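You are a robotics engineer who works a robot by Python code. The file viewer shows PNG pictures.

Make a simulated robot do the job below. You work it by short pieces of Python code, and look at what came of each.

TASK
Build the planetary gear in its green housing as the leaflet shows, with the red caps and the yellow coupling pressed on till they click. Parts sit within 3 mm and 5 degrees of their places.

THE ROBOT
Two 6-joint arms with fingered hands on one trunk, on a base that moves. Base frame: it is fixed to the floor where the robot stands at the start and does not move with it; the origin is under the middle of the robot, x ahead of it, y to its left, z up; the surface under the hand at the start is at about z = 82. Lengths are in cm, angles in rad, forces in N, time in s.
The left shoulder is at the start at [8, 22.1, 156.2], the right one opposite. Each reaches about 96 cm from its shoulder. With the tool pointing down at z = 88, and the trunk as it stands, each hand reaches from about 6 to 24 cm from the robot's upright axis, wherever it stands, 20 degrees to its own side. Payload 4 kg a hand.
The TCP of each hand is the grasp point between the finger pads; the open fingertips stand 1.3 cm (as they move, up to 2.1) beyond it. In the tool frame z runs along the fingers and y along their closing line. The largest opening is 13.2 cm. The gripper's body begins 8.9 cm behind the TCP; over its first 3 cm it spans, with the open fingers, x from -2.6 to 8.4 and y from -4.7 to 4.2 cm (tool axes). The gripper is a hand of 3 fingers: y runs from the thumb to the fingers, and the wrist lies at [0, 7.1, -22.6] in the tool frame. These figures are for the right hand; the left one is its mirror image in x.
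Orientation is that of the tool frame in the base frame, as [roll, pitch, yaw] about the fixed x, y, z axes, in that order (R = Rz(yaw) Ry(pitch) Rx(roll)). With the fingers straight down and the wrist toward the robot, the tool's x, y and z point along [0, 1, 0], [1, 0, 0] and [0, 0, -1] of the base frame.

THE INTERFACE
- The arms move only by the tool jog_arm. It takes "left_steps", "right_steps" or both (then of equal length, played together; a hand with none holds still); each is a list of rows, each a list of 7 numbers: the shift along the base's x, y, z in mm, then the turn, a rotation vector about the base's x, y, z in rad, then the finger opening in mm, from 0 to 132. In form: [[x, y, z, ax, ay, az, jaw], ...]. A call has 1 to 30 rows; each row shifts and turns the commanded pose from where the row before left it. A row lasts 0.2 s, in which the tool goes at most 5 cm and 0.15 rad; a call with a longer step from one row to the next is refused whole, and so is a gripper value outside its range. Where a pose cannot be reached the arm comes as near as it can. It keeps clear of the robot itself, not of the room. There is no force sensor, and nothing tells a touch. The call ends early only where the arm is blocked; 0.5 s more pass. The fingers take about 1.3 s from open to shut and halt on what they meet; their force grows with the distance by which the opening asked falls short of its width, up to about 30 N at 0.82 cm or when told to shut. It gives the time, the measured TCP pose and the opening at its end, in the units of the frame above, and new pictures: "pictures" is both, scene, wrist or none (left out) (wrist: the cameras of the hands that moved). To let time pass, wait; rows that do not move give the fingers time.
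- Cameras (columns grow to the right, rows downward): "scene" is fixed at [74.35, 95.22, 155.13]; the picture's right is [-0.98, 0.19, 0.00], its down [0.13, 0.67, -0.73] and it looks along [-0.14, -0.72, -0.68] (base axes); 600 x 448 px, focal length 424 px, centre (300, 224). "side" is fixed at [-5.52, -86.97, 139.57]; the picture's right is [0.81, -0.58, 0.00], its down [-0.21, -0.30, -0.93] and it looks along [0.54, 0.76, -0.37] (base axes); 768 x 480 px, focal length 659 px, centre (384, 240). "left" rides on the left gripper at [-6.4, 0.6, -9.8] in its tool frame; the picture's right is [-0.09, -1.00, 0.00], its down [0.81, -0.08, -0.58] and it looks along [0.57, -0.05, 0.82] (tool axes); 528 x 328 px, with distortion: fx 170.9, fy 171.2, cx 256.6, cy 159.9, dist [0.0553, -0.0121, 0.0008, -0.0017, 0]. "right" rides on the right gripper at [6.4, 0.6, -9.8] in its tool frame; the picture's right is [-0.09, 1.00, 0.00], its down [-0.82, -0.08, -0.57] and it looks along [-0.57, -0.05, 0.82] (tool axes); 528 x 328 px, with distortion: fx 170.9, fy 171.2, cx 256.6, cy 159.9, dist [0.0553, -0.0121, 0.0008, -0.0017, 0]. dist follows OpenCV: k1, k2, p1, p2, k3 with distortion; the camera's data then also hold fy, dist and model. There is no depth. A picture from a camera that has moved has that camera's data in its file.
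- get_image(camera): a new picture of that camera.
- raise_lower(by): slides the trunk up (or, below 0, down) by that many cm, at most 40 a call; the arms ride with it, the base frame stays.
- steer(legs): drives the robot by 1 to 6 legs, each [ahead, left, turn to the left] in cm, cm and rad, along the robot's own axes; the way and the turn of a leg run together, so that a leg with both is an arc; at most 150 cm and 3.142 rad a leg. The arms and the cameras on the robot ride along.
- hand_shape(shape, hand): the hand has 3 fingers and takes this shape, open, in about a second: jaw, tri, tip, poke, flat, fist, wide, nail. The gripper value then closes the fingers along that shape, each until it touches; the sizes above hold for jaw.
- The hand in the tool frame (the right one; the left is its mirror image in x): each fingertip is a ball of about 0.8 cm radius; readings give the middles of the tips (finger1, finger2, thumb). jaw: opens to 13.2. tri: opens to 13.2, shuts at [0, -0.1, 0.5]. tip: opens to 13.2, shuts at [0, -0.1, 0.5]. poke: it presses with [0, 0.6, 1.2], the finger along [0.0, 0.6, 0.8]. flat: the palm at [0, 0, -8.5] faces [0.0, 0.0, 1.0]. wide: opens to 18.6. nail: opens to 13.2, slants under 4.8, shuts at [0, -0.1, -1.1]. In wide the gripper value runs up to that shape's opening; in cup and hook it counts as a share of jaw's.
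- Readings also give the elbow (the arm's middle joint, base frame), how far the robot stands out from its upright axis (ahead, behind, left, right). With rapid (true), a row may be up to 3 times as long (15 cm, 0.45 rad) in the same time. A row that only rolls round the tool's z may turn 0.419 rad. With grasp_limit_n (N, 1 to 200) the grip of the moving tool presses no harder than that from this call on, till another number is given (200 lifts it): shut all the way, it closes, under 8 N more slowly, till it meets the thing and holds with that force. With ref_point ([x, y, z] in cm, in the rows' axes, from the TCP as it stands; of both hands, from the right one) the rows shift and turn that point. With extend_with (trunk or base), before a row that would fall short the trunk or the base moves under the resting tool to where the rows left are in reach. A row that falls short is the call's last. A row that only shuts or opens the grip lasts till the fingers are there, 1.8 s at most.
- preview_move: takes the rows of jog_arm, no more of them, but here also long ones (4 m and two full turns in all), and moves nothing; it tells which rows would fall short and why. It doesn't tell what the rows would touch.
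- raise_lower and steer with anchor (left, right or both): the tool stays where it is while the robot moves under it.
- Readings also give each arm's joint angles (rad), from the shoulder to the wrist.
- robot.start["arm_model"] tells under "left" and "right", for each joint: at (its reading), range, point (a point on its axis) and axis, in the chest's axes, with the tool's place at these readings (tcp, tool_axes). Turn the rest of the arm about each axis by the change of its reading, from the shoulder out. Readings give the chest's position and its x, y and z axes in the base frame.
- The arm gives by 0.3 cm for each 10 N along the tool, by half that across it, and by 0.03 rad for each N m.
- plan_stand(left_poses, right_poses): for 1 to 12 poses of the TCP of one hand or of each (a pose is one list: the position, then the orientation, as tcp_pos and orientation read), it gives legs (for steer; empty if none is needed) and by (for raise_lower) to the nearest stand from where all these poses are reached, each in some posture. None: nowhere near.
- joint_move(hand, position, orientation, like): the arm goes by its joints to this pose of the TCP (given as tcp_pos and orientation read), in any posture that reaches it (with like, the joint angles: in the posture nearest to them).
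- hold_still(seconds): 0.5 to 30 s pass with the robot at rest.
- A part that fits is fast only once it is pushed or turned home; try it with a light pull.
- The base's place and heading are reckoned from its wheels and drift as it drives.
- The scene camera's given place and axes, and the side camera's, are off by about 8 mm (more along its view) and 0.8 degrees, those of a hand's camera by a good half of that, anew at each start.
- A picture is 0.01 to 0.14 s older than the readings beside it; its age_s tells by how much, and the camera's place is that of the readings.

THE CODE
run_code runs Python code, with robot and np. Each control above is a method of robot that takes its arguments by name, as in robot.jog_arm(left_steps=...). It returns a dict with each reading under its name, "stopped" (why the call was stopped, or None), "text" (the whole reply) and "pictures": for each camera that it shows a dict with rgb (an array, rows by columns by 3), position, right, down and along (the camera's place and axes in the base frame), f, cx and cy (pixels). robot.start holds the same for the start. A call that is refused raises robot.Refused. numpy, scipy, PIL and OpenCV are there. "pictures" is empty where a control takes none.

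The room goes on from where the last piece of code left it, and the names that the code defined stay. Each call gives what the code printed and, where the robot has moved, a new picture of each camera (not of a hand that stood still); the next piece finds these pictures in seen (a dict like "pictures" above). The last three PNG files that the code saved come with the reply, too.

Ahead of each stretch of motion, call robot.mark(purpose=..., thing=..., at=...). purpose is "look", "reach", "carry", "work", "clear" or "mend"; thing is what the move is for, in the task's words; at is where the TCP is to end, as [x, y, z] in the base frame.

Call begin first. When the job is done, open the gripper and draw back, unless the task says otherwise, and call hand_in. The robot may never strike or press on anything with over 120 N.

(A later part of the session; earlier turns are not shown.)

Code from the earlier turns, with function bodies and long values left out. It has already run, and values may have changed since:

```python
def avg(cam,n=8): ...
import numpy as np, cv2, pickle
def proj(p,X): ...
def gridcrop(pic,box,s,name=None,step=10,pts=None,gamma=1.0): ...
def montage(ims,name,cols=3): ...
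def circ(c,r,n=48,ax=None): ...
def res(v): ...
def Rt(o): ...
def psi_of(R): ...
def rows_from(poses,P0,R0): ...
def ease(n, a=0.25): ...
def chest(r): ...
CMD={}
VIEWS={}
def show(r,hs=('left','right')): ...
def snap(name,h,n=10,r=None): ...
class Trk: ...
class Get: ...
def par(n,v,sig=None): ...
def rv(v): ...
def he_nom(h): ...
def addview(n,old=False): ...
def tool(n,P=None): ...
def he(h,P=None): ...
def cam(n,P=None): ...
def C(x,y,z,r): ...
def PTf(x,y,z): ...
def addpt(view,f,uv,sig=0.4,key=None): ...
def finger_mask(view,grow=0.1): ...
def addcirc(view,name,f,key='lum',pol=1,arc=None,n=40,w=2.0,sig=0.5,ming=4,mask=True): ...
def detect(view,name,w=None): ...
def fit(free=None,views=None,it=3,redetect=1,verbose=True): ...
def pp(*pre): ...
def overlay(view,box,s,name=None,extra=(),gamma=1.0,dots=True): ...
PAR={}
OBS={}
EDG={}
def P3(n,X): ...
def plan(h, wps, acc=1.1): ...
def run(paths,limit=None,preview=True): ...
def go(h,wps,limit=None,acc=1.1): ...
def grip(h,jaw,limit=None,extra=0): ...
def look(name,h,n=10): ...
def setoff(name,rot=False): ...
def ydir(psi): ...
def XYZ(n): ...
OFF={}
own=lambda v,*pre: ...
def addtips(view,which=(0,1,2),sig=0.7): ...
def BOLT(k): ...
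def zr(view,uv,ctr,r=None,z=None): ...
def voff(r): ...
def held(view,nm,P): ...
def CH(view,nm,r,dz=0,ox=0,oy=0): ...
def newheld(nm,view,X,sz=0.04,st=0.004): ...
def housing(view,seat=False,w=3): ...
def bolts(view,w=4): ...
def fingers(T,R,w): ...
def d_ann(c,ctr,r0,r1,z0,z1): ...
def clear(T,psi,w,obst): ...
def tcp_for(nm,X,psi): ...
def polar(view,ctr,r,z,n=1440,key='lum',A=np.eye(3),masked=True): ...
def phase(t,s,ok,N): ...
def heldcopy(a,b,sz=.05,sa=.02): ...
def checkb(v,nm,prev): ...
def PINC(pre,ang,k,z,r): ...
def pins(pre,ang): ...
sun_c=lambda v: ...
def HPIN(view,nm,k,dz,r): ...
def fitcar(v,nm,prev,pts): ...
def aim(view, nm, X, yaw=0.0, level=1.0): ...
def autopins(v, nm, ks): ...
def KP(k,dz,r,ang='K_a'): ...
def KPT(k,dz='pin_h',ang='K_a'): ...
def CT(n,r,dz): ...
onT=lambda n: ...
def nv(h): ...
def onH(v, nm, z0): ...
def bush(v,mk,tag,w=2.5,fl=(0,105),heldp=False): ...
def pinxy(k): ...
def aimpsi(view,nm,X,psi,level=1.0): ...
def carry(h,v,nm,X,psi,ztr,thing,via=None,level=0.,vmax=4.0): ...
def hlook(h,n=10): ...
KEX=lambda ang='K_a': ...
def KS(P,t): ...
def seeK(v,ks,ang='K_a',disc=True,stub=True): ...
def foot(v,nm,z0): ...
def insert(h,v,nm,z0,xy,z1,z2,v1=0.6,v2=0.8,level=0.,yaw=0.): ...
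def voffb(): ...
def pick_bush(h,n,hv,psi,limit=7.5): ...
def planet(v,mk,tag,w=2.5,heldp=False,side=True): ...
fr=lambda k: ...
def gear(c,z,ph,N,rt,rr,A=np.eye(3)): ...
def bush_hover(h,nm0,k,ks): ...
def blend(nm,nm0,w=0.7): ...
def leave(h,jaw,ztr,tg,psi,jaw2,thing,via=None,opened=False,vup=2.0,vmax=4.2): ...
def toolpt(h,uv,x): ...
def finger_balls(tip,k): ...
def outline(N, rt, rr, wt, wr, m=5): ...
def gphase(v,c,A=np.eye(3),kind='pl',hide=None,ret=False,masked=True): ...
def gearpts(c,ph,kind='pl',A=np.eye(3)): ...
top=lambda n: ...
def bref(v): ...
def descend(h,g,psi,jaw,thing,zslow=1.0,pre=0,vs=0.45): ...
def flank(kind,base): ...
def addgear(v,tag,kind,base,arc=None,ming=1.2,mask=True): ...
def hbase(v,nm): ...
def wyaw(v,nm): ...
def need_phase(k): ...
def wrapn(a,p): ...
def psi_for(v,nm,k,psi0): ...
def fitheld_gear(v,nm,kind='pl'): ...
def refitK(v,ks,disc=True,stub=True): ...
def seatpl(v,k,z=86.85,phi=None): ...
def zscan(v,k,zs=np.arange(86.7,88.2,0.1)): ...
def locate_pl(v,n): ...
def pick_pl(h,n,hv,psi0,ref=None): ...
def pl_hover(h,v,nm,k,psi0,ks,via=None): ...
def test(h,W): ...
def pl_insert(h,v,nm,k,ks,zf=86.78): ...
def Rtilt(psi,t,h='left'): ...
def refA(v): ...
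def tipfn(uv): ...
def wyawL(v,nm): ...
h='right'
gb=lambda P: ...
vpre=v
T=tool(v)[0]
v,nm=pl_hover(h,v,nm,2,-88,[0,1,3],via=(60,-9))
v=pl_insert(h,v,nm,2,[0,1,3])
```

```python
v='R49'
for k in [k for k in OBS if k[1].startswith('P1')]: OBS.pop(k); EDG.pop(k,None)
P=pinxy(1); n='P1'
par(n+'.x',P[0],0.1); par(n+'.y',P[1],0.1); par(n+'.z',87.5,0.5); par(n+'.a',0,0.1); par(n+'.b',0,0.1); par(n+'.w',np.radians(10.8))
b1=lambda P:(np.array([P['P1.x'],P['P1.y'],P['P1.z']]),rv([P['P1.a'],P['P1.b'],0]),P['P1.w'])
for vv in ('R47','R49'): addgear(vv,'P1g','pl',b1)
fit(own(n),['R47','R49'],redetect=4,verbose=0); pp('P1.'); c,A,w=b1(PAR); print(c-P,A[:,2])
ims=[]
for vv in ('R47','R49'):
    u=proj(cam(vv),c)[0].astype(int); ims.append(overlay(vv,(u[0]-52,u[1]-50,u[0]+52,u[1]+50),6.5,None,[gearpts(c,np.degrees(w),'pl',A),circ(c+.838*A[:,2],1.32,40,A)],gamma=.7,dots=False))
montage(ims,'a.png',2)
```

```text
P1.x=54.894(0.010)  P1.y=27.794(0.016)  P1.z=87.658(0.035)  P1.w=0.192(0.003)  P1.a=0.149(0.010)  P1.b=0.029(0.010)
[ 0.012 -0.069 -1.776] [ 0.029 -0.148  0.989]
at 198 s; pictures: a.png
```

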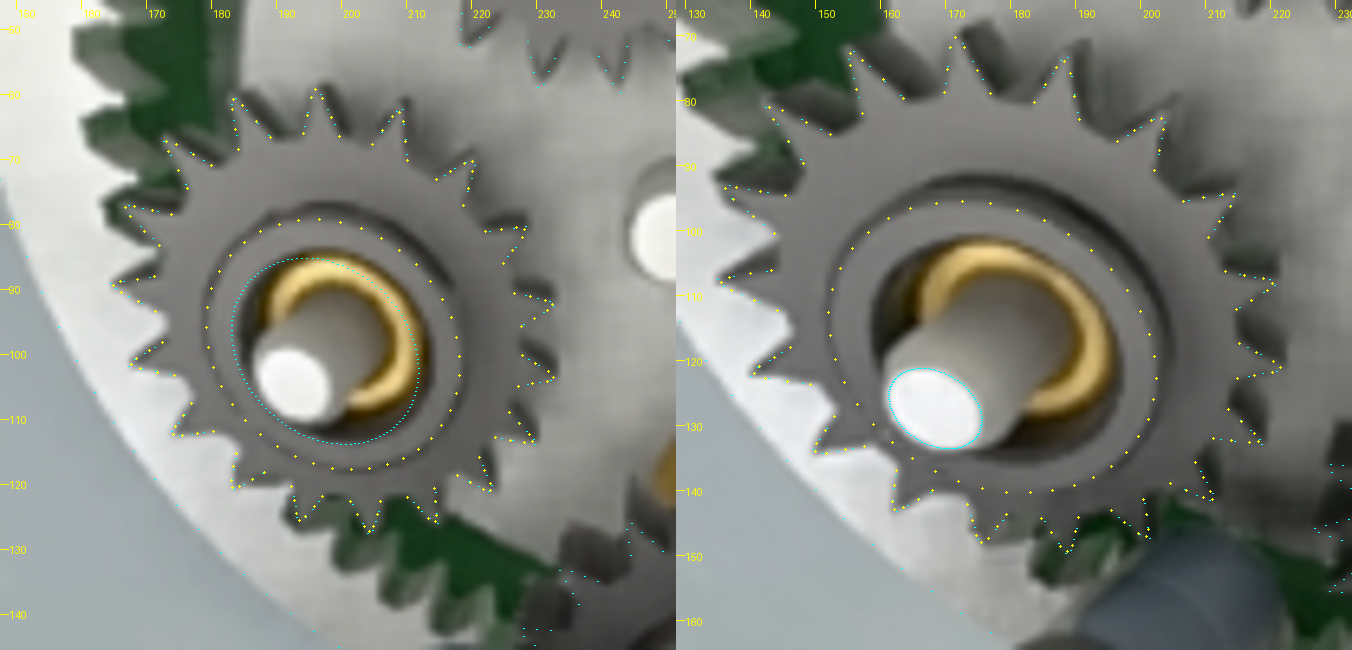

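```python
h='right'; OFF[h]=np.array([0.36,0.27,0.02])
t0=CMD[h][0]+OFF[h]; P=pinxy(1); psi=-86
g=np.array([P[0],P[1]-0.05,0])-0.15*ydir(psi)
W=[dict(p=[t0[0],t0[1],91.6],v=1.8,r=0.8),dict(p=g+[0,0,91.6],psi=psi,jaw=26.5,v=2.5,r=0.8),dict(p=g+[0,0,89.9],v=1.0),dict(p=g+[0,0,89.15],v=0.5),dict(p=g+[0,0,88.9],psi=psi+7,v=1.0)]
print(test(h,W))
robot.mark(purpose='mend',thing='planet gear',at=list(map(float,W[-1]['p'])))
go(h,W,limit=10)
o=OFF[h].copy(); v=hlook(h); refitK(v,[0,3],stub=False,disc=False)
for k in [k for k in OBS if k[1].startswith('P1')]: OBS.pop(k); EDG.pop(k,None)
B=zscan(v,1); print(max(B)); gp=seatpl(v,1,max(B)[1],max(B)[2]); OFF[h]=o
overlay(v,(195,90,330,205),8,'a.png',[gp],gamma=.6,dots=False)
```

```text
every row is in reach
rows 13 t 200.5 stopped None chest [16.86, 10.43, 140.95]
  right [54.8, 27.87, 88.8] vs aim [-0.07 -0.09 -0.1 ] tilt [-0.13 -0.23] psi -79.2 w 2.76 tips [[1.19, 2.23, 0.53], [-1.25, 2.09, 0.48], [0.05, -2.29, 0.35]]
R50 tool [54.84  28.016 88.923] psi -79.11 tilt [-0.07 -0.22] OFF [0.33  0.323 0.043] rot off [-0.27  0.07  0.19]
K [-0.084 -0.034  2.096] 8.44 [(0, 15), (3, 8)]
R50 tool [54.84  28.016 88.922] psi -79.11 tilt [-0.07 -0.23] OFF [0.33  0.323 0.042] rot off [-0.28  0.07  0.19]
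(np.float64(0.605), np.float64(87.4), np.float64(13.0))
P1 [ 0.011 -0.036 87.482] phase 13.6 (np.float64(13.0), np.float64(1.706935047061915)) need 15.9
at 201 s; pictures: scene, right, side, a.png
```

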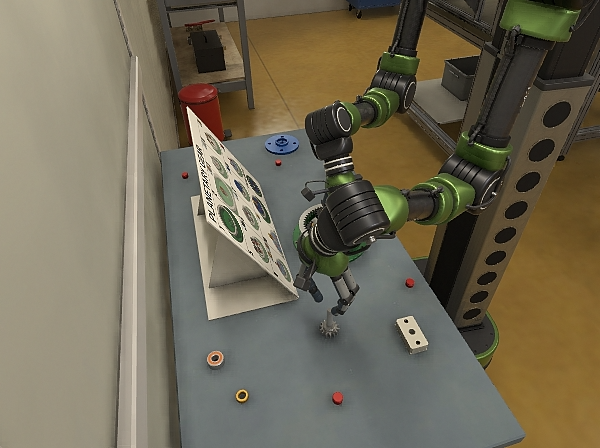

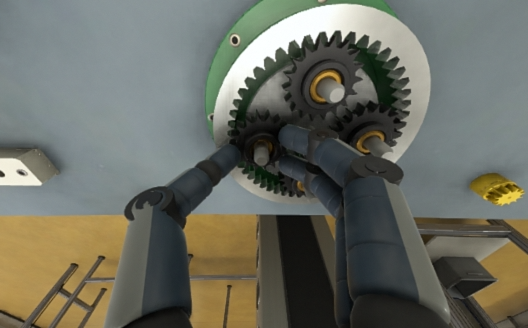

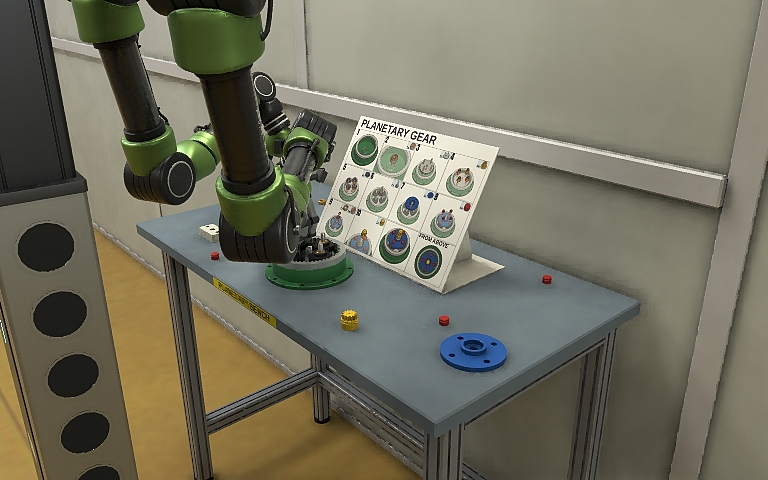

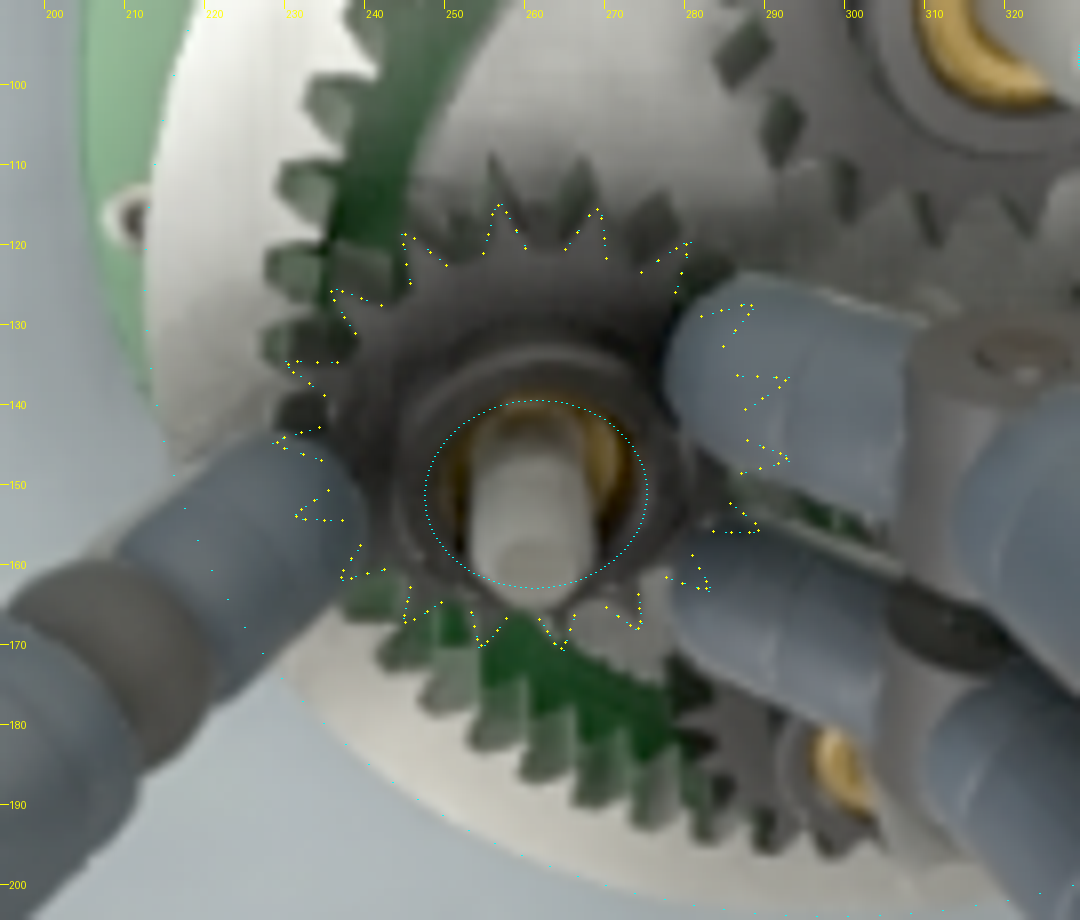

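```python
robot.mark(purpose='work',thing='planet gear',at=list(map(float,g+[0,0,88.2])))
go(h,[dict(p=g+[0,-0.05,88.15],psi=-77,v=0.5)])
o=OFF[h].copy(); v=hlook(h); refitK(v,[0,3],stub=False,disc=False)
for k in [k for k in OBS if k[1].startswith('P1')]: OBS.pop(k); EDG.pop(k,None)
B=zscan(v,1); print(max(B)); gp=seatpl(v,1,max(B)[1],max(B)[2]); OFF[h]=o
overlay(v,(195,90,330,205),8,'a.png',[gp],gamma=.6,dots=False)
```

```text
rows 3 t 201.5 stopped None chest [16.84, 10.42, 140.95]
  right [54.92, 27.85, 88.38] vs aim [ 0.05 -0.06  0.23] tilt [0.05 0.05] psi -77.3 w 2.79 tips [[1.19, 2.23, 0.53], [-1.25, 2.09, 0.48], [0.05, -2.29, 0.35]]
R51 tool [54.859 27.967 88.353] psi -77.23 tilt [0.02 0.17] OFF [0.348 0.324 0.223] rot off [ 0.12 -0.02  0.07]
K [-0.086 -0.042  2.096] 8.60 [(0, 16), (3, 2)]
R51 tool [54.859 27.968 88.352] psi -77.23 tilt [0.02 0.16] OFF [0.349 0.325 0.222] rot off [ 0.11 -0.02  0.07]
(np.float64(0.505), np.float64(86.7), np.float64(12.25))
P1 [ 0.006  0.026 86.747] phase 12.7 (np.float64(12.25), np.float64(1.4516083167748928)) need 15.6
at 201 s; pictures: scene, right, side, a.png
```

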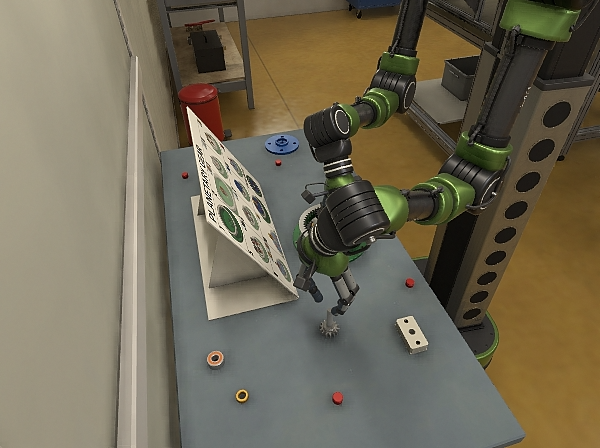

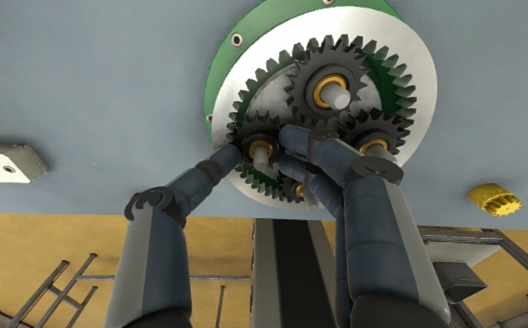

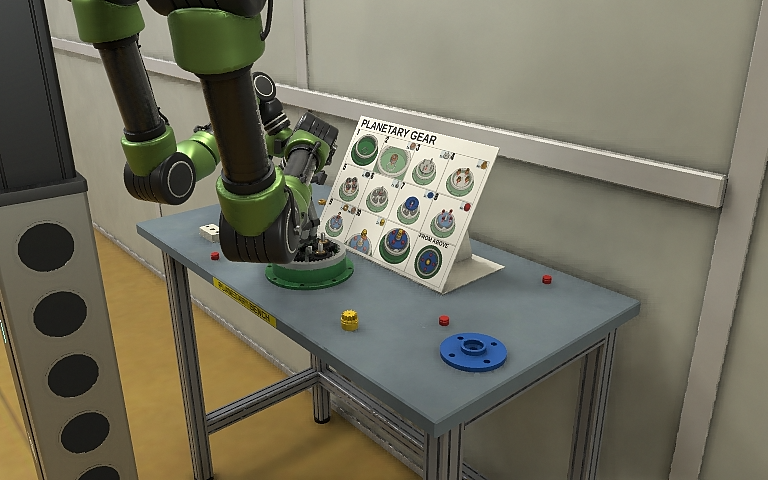

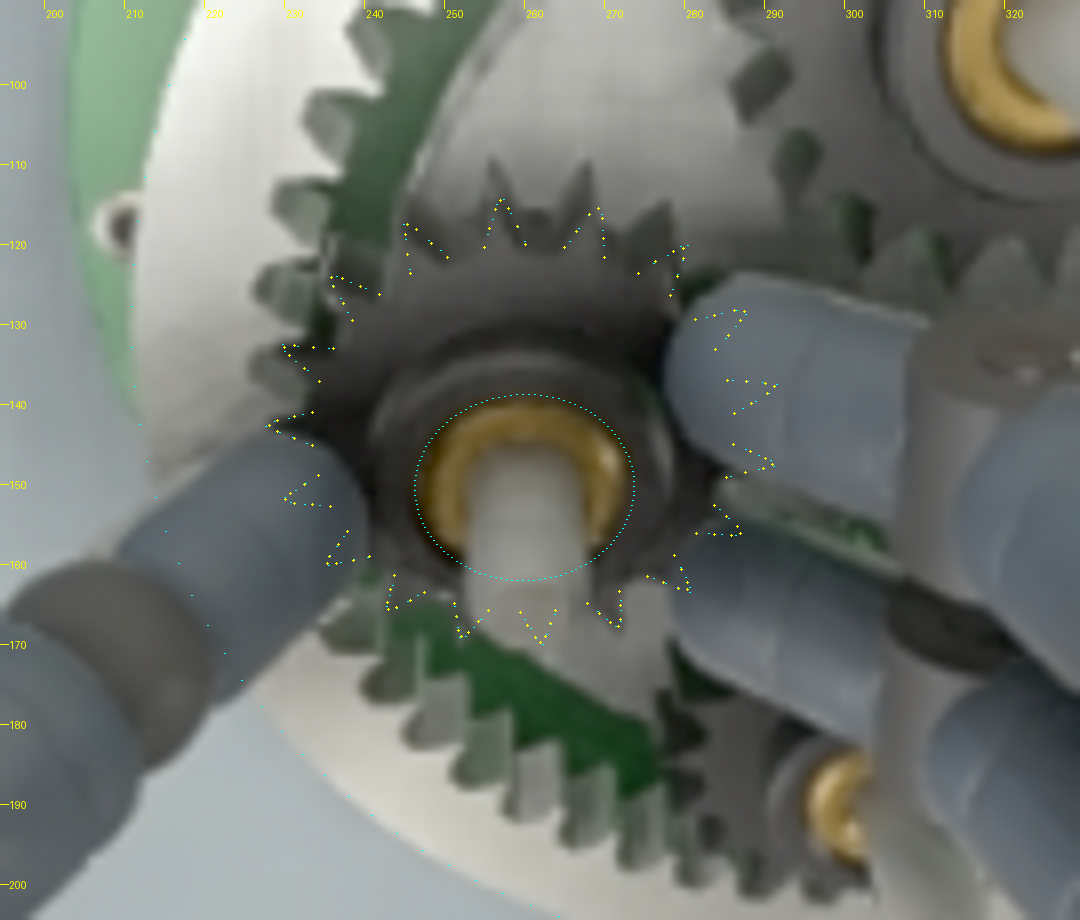

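```python
v='L49'
print([k for k in OBS if k[0]==v], [k for k in PAR if k.startswith('sun')])
par('sun.x',62.16); par('sun.y',49.6); par('sun_g',1.2); par('sun_h',7.05); par('sun_rt',0.45); par('sun_r',0.6)
c=np.array([62.16,49.6,PAR['tab']+1.2]); ph=gphase(v,c,np.eye(3),'sun'); print(ph); par('sun.w',np.radians(ph[0]))
sb=lambda P:(np.array([P['sun.x'],P['sun.y'],P['tab']+P['sun_g']]),np.eye(3),P['sun.w'])
addgear(v,'sung','sun',sb); fit(own('sun'),[v],redetect=3,verbose=0); pp('sun.')
c=sb(PAR)[0]; u=proj(cam(v),c)[0].astype(int)
a=overlay(v,(u[0]-55,u[1]-35,u[0]+55,u[1]+75),8,None,[gearpts(c,np.degrees(PAR['sun.w']),'sun'),circ([c[0],c[1],88.96],.45,24),circ([c[0],c[1],88.76],.6,24),circ([c[0],c[1],83.11],.6,24)],gamma=.8,dots=False); a.save('a.png')
ims=[]
for vv in VIEWS:
    if 'hand' not in VIEWS[vv]: continue
    cm=cam(vv); X=np.array([60.45,-20.25,83]); d=X-cm['position']
    if d@cm['along']<0.5*np.linalg.norm(d): continue
    u=proj(cm,X)[0]
    if 40<u[0]<490 and 30<u[1]<300 and not finger_mask(vv)[int(u[1]),int(u[0])]: print(vv,u.round(),np.linalg.norm(d).round(1))
```

```text
[('L49', 'ring'), ('L49', 'bh2'), ('L49', 'bh3')] ['suntop.x', 'suntop.y', 'suntop.z']
(np.float64(3.75), np.float64(1.366807973960177))
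sun.x=62.103(0.013)  sun.y=49.550(0.013)  sun.w=0.086(0.006)
L1 [289. 296.] 86.0
Rs [230.  62.] 25.8
L2 [289. 296.] 85.9
L8 [426. 292.] 50.7
L11 [401. 250.] 54.3
L24 [414. 263.] 56.3
L25 [430. 284.] 55.2
R31 [417. 145.] 22.9
R32 [456. 167.] 20.9
R33 [456. 167.] 20.9
R38 [485. 259.] 34.6
R39 [485. 259.] 34.6
at 201 s; pictures: a.png
```

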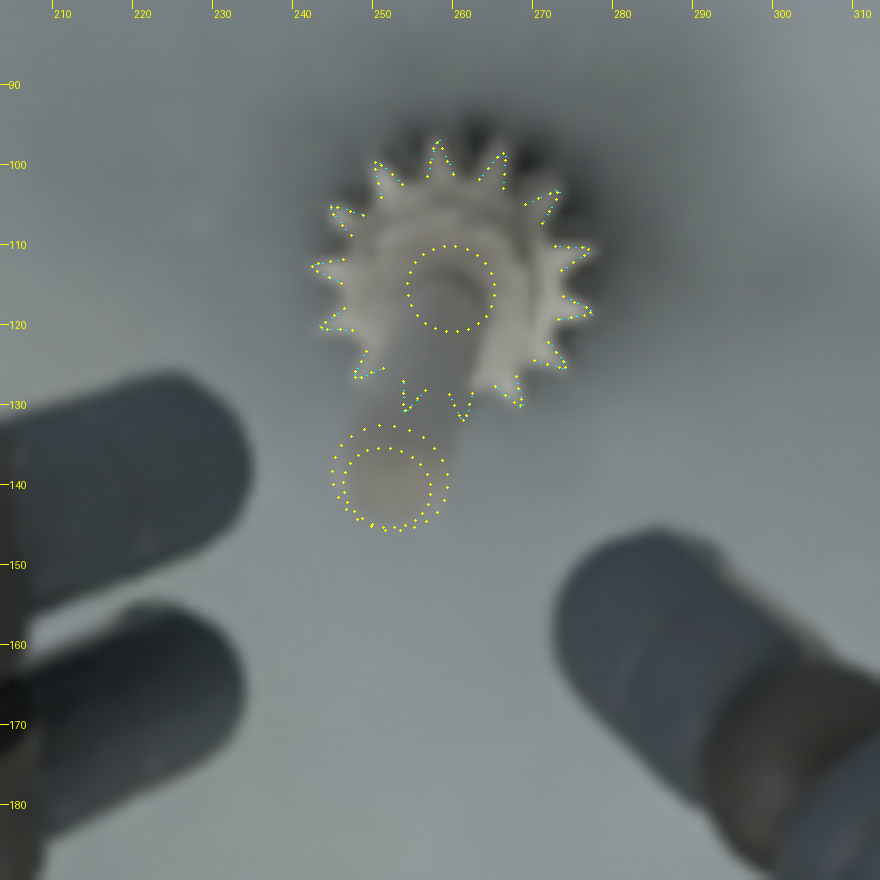

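```python
ims=[]
for vv,s,hw in (('Rs',5,55),('R31',5,55),('R32',4,69)):
    u=proj(cam(vv),[60.45,-20.25,83])[0].astype(int); ims.append(gridcrop(cam(vv),(u[0]-hw,max(0,u[1]-hw),u[0]+hw,u[1]+hw),s,None,gamma=.75))
montage(ims,'a.png',3)
ims=[]
for vv in VIEWS:
    if 'hand' not in VIEWS[vv]: continue
    cm=cam(vv); X=np.array([62.1,49.55,85]); d=X-cm['position']
    if d@cm['along']<0.45*np.linalg.norm(d): continue
    u=proj(cm,X)[0]
    if 30<u[0]<500 and 30<u[1]<300 and not finger_mask(vv)[int(u[1]),int(u[0])] and np.linalg.norm(d)<27 and -d[2]/np.linalg.norm(d)<0.75: print(vv,u.round(),np.linalg.norm(d).round(1),round(-d[2]/np.linalg.norm(d),2))
u=proj(cam('side'),[62.1,49.55,85])[0].astype(int) if 'side' in VIEWS else (279,215)
p=avg('side',10); gridcrop(p,(262,195,297,235),20,'b.png')
gridcrop(p,(430,322,520,382),12,'c.png')
```

```text
L3 [444.  62.] 21.7 0.73
L7 [469.  70.] 20.4 0.74
L12 [224. 236.] 24.0 0.52
L21 [224. 236.] 23.9 0.52
L22 [217. 270.] 22.5 0.38
L23 [217. 270.] 22.5 0.38
L34 [168. 206.] 19.5 0.58
L35 [173. 248.] 18.4 0.43
L37 [181. 233.] 19.0 0.49
at 201 s; pictures: a.png, b.png, c.png
```

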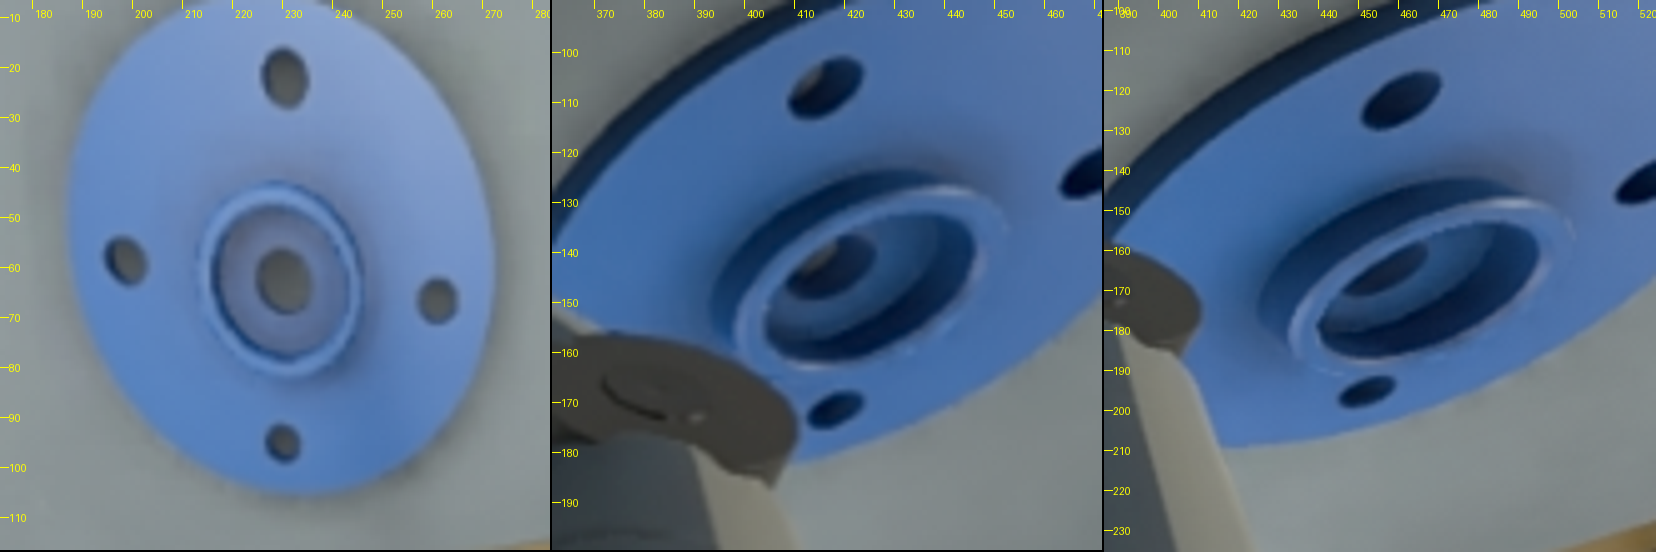

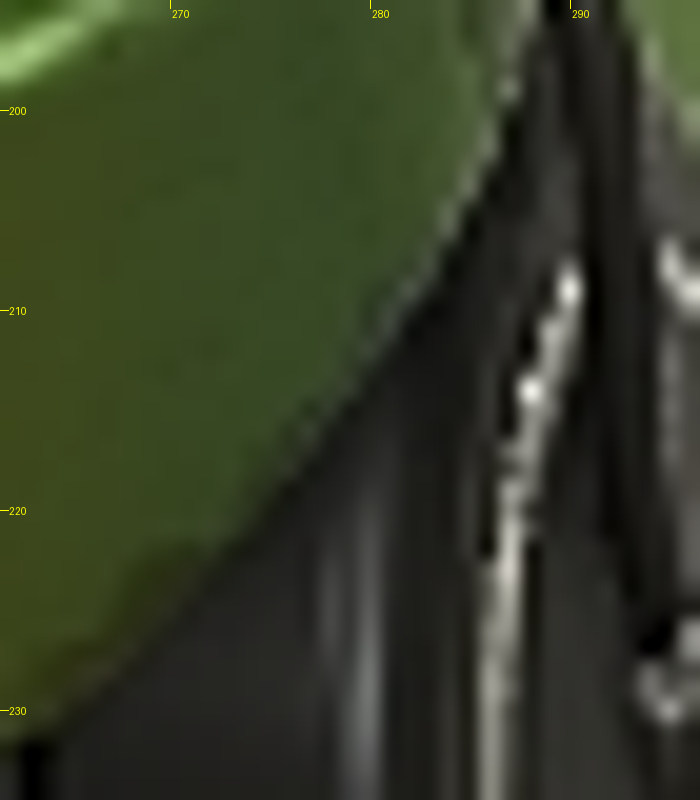

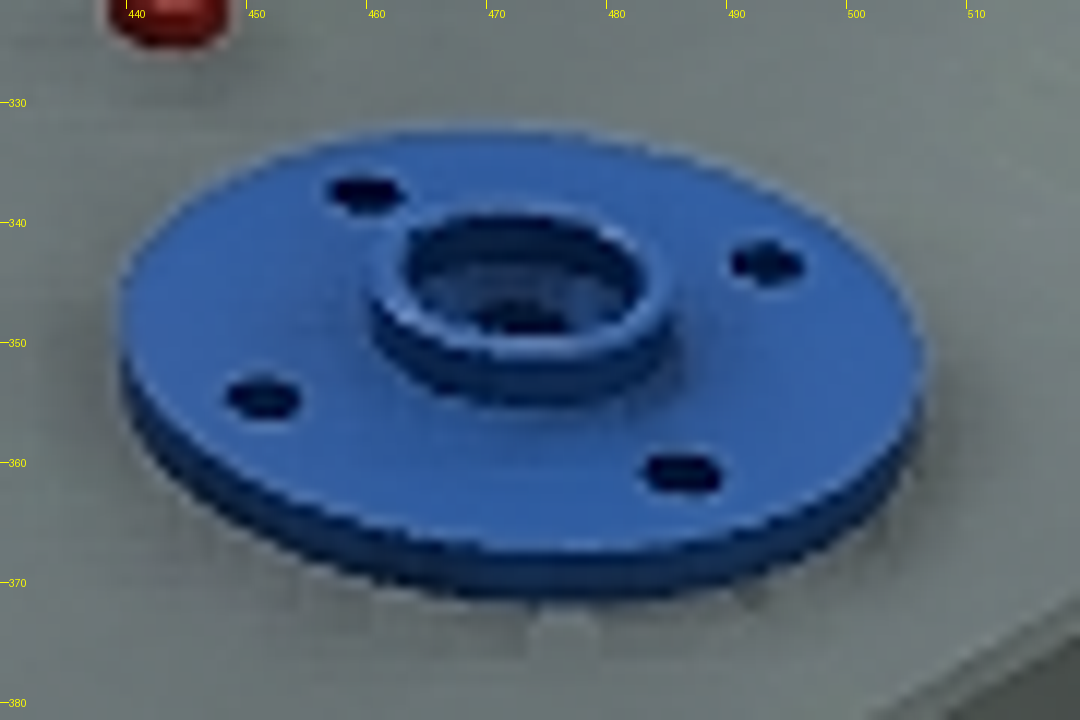

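```python
for vv in ['L%d'%i for i in range(24,38)]:
    if vv in VIEWS: print(vv,tool(vv)[0].round(2),VIEWS[vv]['cmd'][0].round(2),VIEWS[vv]['cmd'][2],VIEWS[vv]['w'],VIEWS[vv]['tips'].tolist())
ims=[gridcrop(VIEWS[vv],(175,85,345,215),3.2,None,gamma=.6) for vv in ['L%d'%i for i in range(27,36)] if vv in VIEWS]
montage(ims,'a.png',3)
ims=[]
for vv in ('L34','L35','L22'):
    u=proj(cam(vv),[62.1,49.55,85.3])[0].astype(int); ims.append(overlay(vv,(u[0]-40,u[1]-45,u[0]+40,u[1]+45),7,None,[circ([62.1,49.55,83.11],1.92,14),circ([62.1,49.55,83.91],1.1,20),circ([62.1,49.55,88.96],.6,20)],gamma=.8,dots=False))
montage(ims,'b.png',3)
```

```text
L24 [55.48 27.75 92.32] [55.12 27.57 92.36] 0.0 0.81 [[-1.22, 1.1, 0.5], [1.19, 1.22, 0.64], [0.0, -1.31, 0.33]]
L25 [55.29 27.8  88.51] [54.99 27.58 88.45] 0.0 0.81 [[-1.22, 1.1, 0.5], [1.19, 1.22, 0.64], [0.0, -1.31, 0.33]]
L26 [72.6  51.2  92.59] [72.37 51.01 92.44] 60.0 5.91 [[-1.21, 3.71, 0.73], [1.26, 3.68, 0.53], [-0.04, -3.88, 0.43]]
L27 [72.65 51.35 87.58] [72.45 51.15 87.47] 38 4.24 [[-1.16, 3.02, -1.07], [1.21, 2.93, -1.03], [0.08, -3.1, -1.14]]
L28 [72.7  51.31 83.13] [72.43 51.18 83.09] 34.0 3.33 [[-1.22, 2.46, -1.1], [1.19, 2.46, -1.04], [-0.05, -2.61, -1.08]]
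L29 [72.63 51.35 83.19] [72.43 51.18 83.09] 0 1.88 [[-1.23, 1.87, -1.01], [1.18, 1.87, -1.1], [0.01, -1.7, -1.24]]
L30 [72.77 51.24 84.36] [72.43 51.18 84.29] 0.0 0.97 [[-1.26, 1.28, -1.12], [1.18, 1.37, -1.15], [-0.01, -1.33, -1.16]]
L31 [72.59 51.46 82.99] [72.36 51.25 82.72] 32.0 3.21 [[-1.15, 2.41, -1.1], [1.15, 2.32, -1.1], [-0.05, -2.44, -1.11]]
L32 [72.69 51.32 82.96] [72.36 51.25 82.72] 0 2.06 [[-1.23, 1.67, -1.07], [1.21, 1.86, -1.04], [-0.06, -2.02, -1.25]]
L33 [72.67 51.33 84.12] [72.36 51.25 84.12] 0.0 1.05 [[-1.24, 1.34, -1.14], [1.15, 1.14, -1.11], [0.06, -1.29, -1.21]]
L34 [72.7  51.27 86.75] [72.51 51.16 86.72] 132 13.08 [[-1.22, 7.08, 0.62], [1.24, 7.05, 0.56], [0.0, -7.35, 0.48]]
L35 [72.76 51.28 83.43] [72.52 51.16 83.35] 59 5.93 [[-1.23, 3.79, 0.43], [1.21, 3.75, 0.48], [0.08, -3.89, 0.4]]
L36 [72.77 51.26 83.37] [72.52 51.16 83.35] 0 4.19 [[-1.13, 2.92, 0.49], [1.18, 2.9, 0.47], [0.01, -2.96, 0.45]]
L37 [72.71 51.41 84.83] [72.52 51.16 84.75] 0.0 4.15 [[-1.13, 2.92, 0.49], [1.18, 2.9, 0.47], [0.01, -2.96, 0.45]]
at 201 s; pictures: a.png, b.png
```

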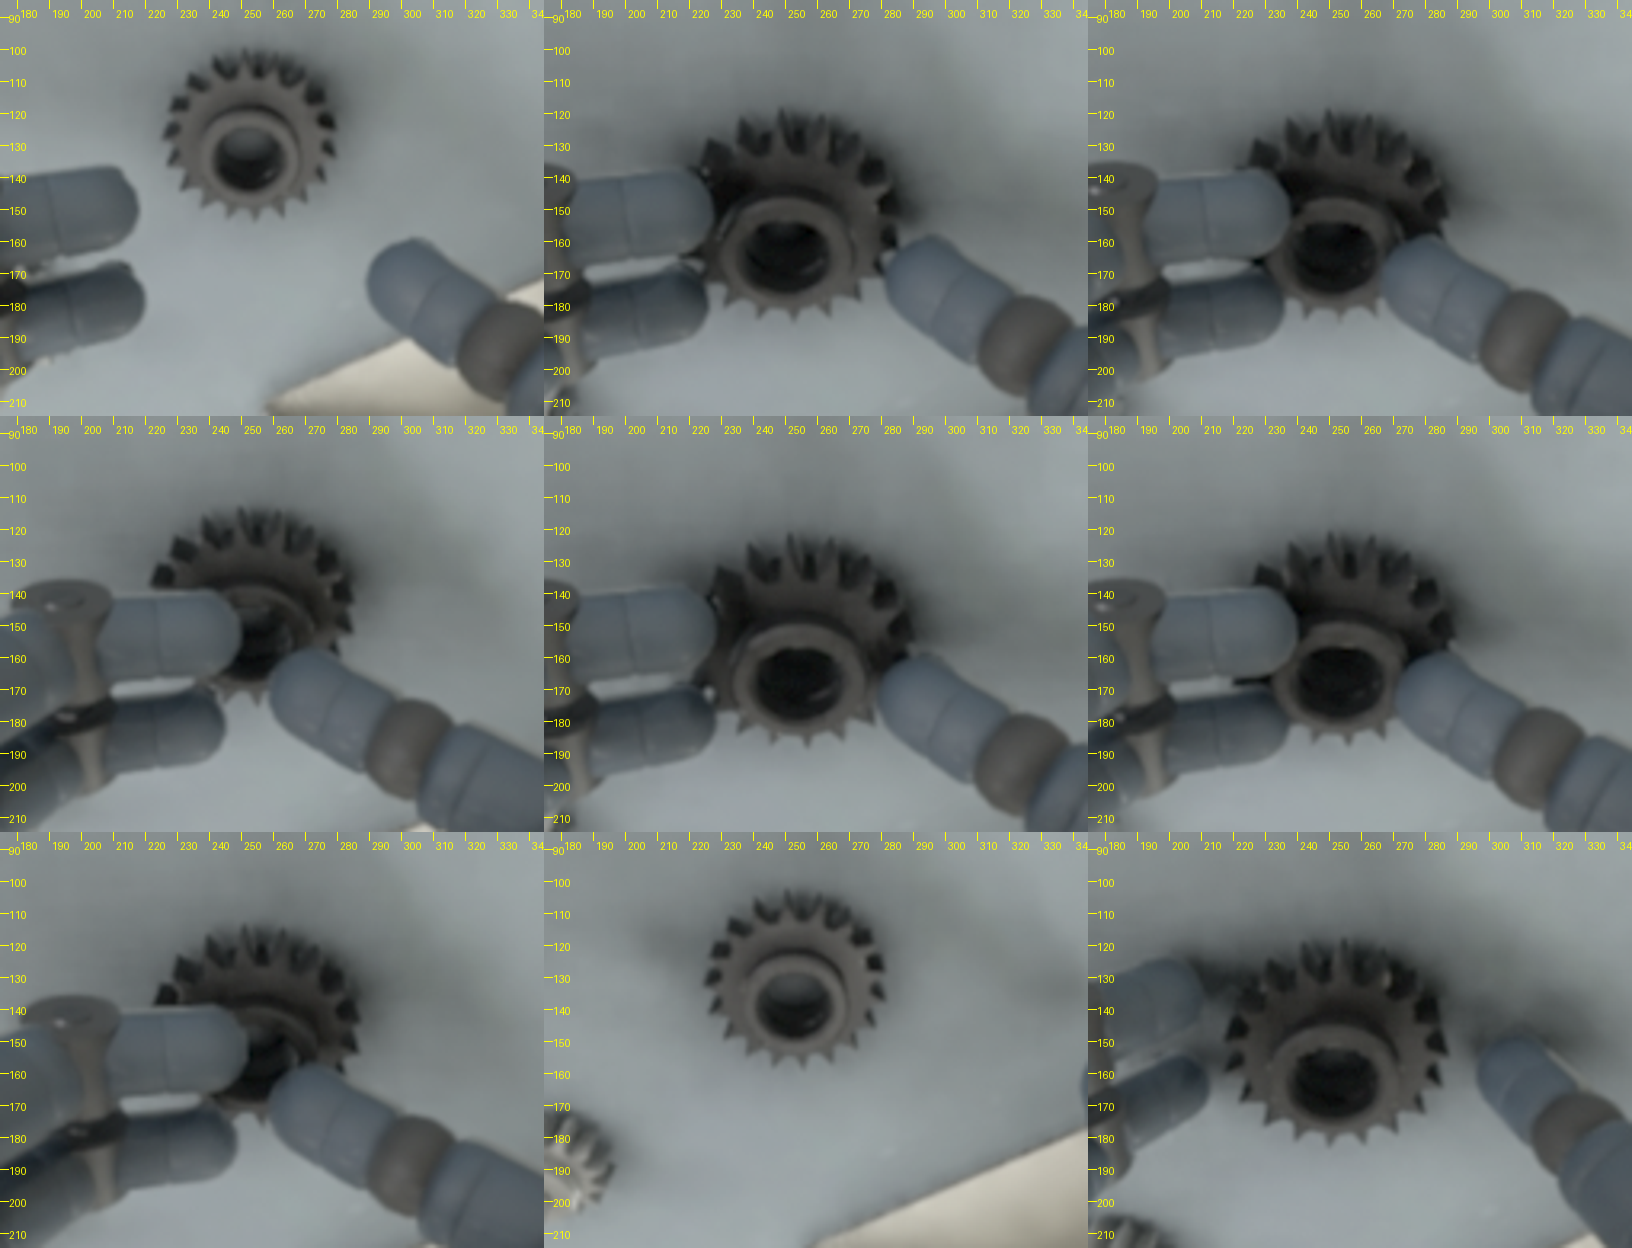

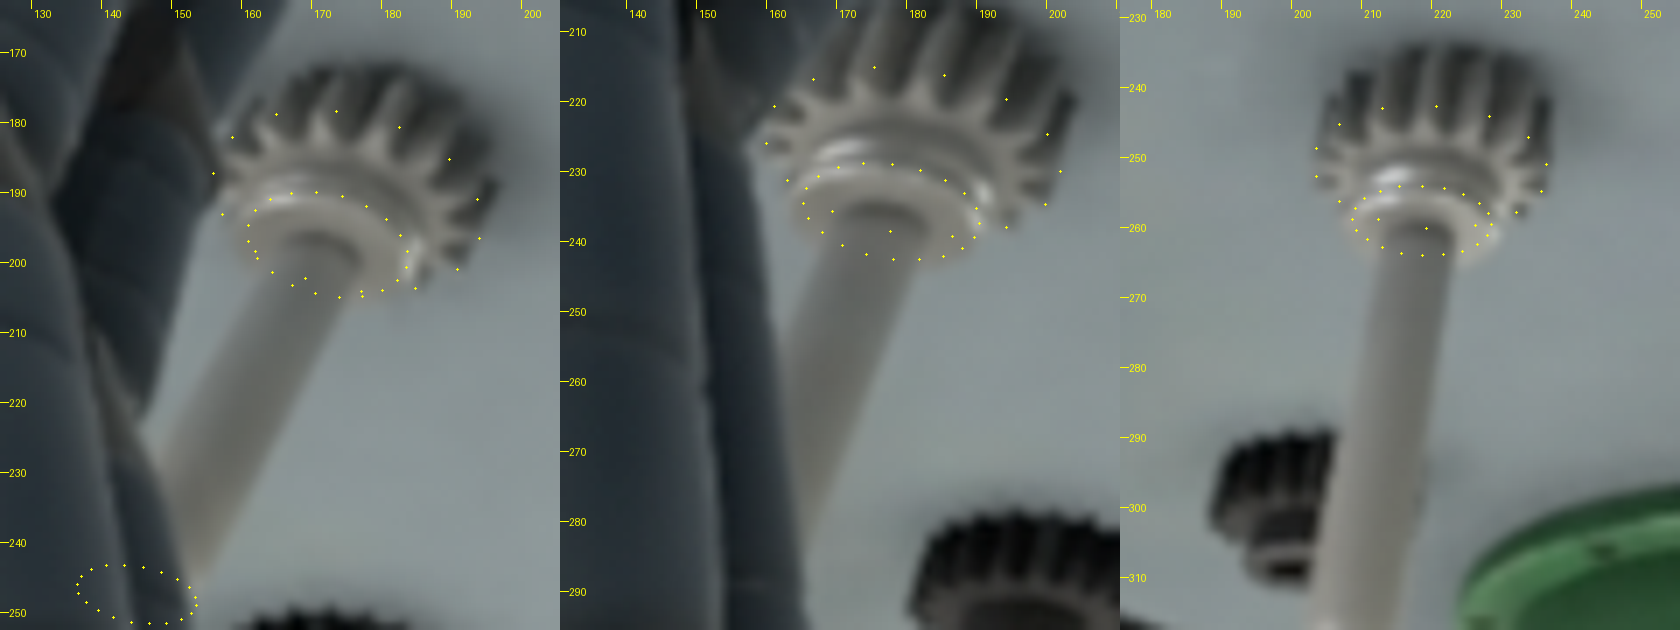

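```python
def ballpts(vv,r=0.8):
    T,R=tool(vv); cm=cam(vv); out=[]
    for t in VIEWS[vv]['tips']:
        c=T+R@t; d=c-cm['position']; d/=np.linalg.norm(d); a=np.cross(d,[0,0,1.]); a/=np.linalg.norm(a); b=np.cross(d,a)
        out.append(circ(c,r,30,np.c_[a,b,d]))
    return out
ims=[]
for vv,box in (('L27',(170,125,235,195)),('L27',(275,145,340,215)),('L30',(215,130,290,200)),('L26',(160,110,225,180))):
    im=gridcrop(VIEWS[vv],box,11,None,gamma=.7,pts=np.concatenate([proj(cam(vv),X) for X in ballpts(vv)])); ims.append(im)
montage(ims,'a.png',2)
print(robot.start['text'][:3000])
```

```text
time: 0.0
left_tcp_pos: [46.55, 61.29, 98.4]
left_orientation: [-3.14, 0.002, 1.571]
left_width: 13.18
left_shape: jaw
left_fingertips: [[-1.2, 7.42, 0.4], [1.12, 7.41, 0.51], [-0.02, -7.56, 0.42]]
left_joint angles: [0.714, 0.667, 0.0, 0.785, -0.473, -1.97, -0.784]
left_elbow: [27.58, 39.43, 128.79]
right_tcp_pos: [63.48, -24.55, 98.57]
right_orientation: [-3.141, 0.001, 1.572]
right_width: 13.18
right_shape: jaw
right_fingertips: [[1.14, 7.36, 0.53], [-1.23, 7.44, 0.47], [-0.03, -7.45, 0.38]]
right_joint angles: [0.044, 0.817, 0.0, 0.51, -0.031, -2.023, -0.047]
right_elbow: [37.73, -23.31, 133.24]
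trunk travel left (down, up): [-81.4, 2.6]
robot x, y, heading: [-0.08, 0.15, 0.003]
stands out: [76.2, 29.0, 66.9, 29.4]
chest position: [0.59, 0.19, 156.14]
chest axes: [[1.0, 0.0, -0.0033], [0.0, 1.0, -0.001], [0.0033, 0.001, 1.0]]
at 201 s; pictures: a.png
```

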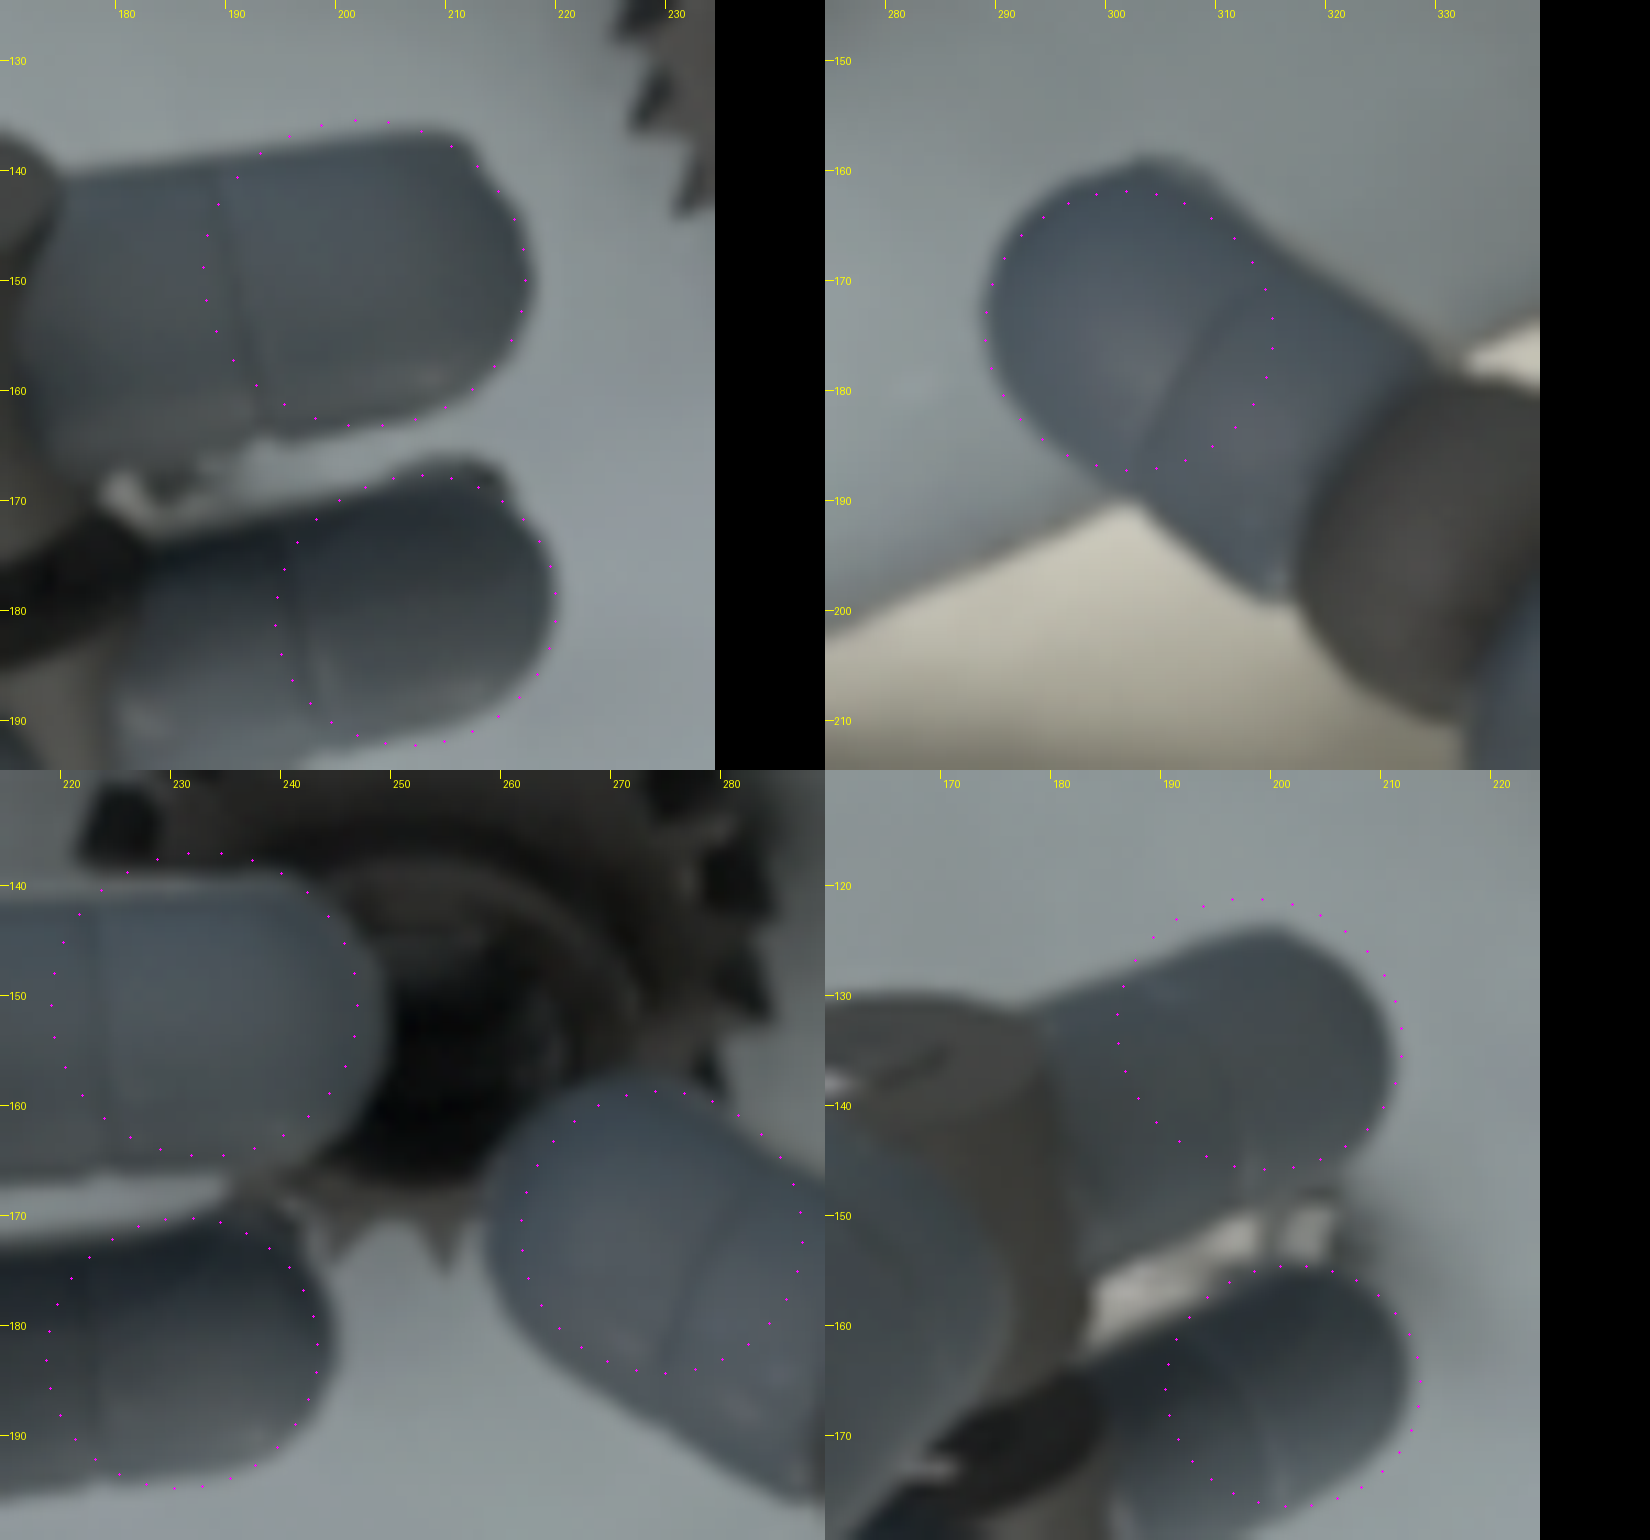

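```python
h='right'; OFF[h]=np.array([0.345,0.32,0.03]); psi=-77.3
P=pinxy(1); Kc=XYZ('K'); a1=np.radians(90+3.3); Pt=Kc+PAR['pin_R']*np.array([np.cos(a1),np.sin(a1),0])
t0=CMD[h][0]+OFF[h]
g0=np.array([P[0],P[1],89.45])-0.4*ydir(psi); g1=np.array([Pt[0],Pt[1],89.45])-0.4*ydir(psi)
robot.mark(purpose='work',thing='carrier',at=list(map(float,g1)))
p1=plan(h,[dict(p=[t0[0],t0[1],89.0],v=0.9,r=0.3),dict(p=g0,v=0.9)])
save=CMD[h]; CMD[h]=[p1[-1][0],p1[-1][1],0]
p2=plan(h,[dict(p=g1,v=0.15)]); CMD[h]=save
run({h:p1+[(p1[-1][0],p1[-1][1],0)]+p2},limit=8)
o=OFF[h].copy(); v=hlook(h); refitK(v,[0,3],stub=False,disc=False); OFF[h]=o
u=proj(cam(v),XYZ('K')+[0,0,2])[0].astype(int)
overlay(v,(u[0]-90,max(0,u[1]-80),u[0]+110,max(205,u[1]+75)),6,'a.png',KEX(),dots=False,gamma=.7)
```

```text
rows 6 t 204.6 stopped None chest [16.9, 10.42, 140.99]
  right [55.09, 28.26, 89.52] vs aim [-0.06 -0.    0.07] tilt [-0.06  0.02] psi -77.2 w 0.02 tips [[1.25, 0.04, 0.3], [-1.23, 0.48, 0.36], [-0.09, -0.57, 0.29]]
R52 tool [55.115 28.26  89.48 ] psi -77.12 tilt [-0.04  0.15] OFF [0.306 0.318 0.06 ] rot off [0.1  0.04 0.18]
K [-0.098 -0.051  2.096] 9.07 [(0, 4), (3, 7)]
R52 tool [55.116 28.26  89.479] psi -77.12 tilt [-0.05  0.15] OFF [0.307 0.318 0.059] rot off [0.1  0.05 0.18]
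at 205 s; pictures: scene, right, side, a.png
```

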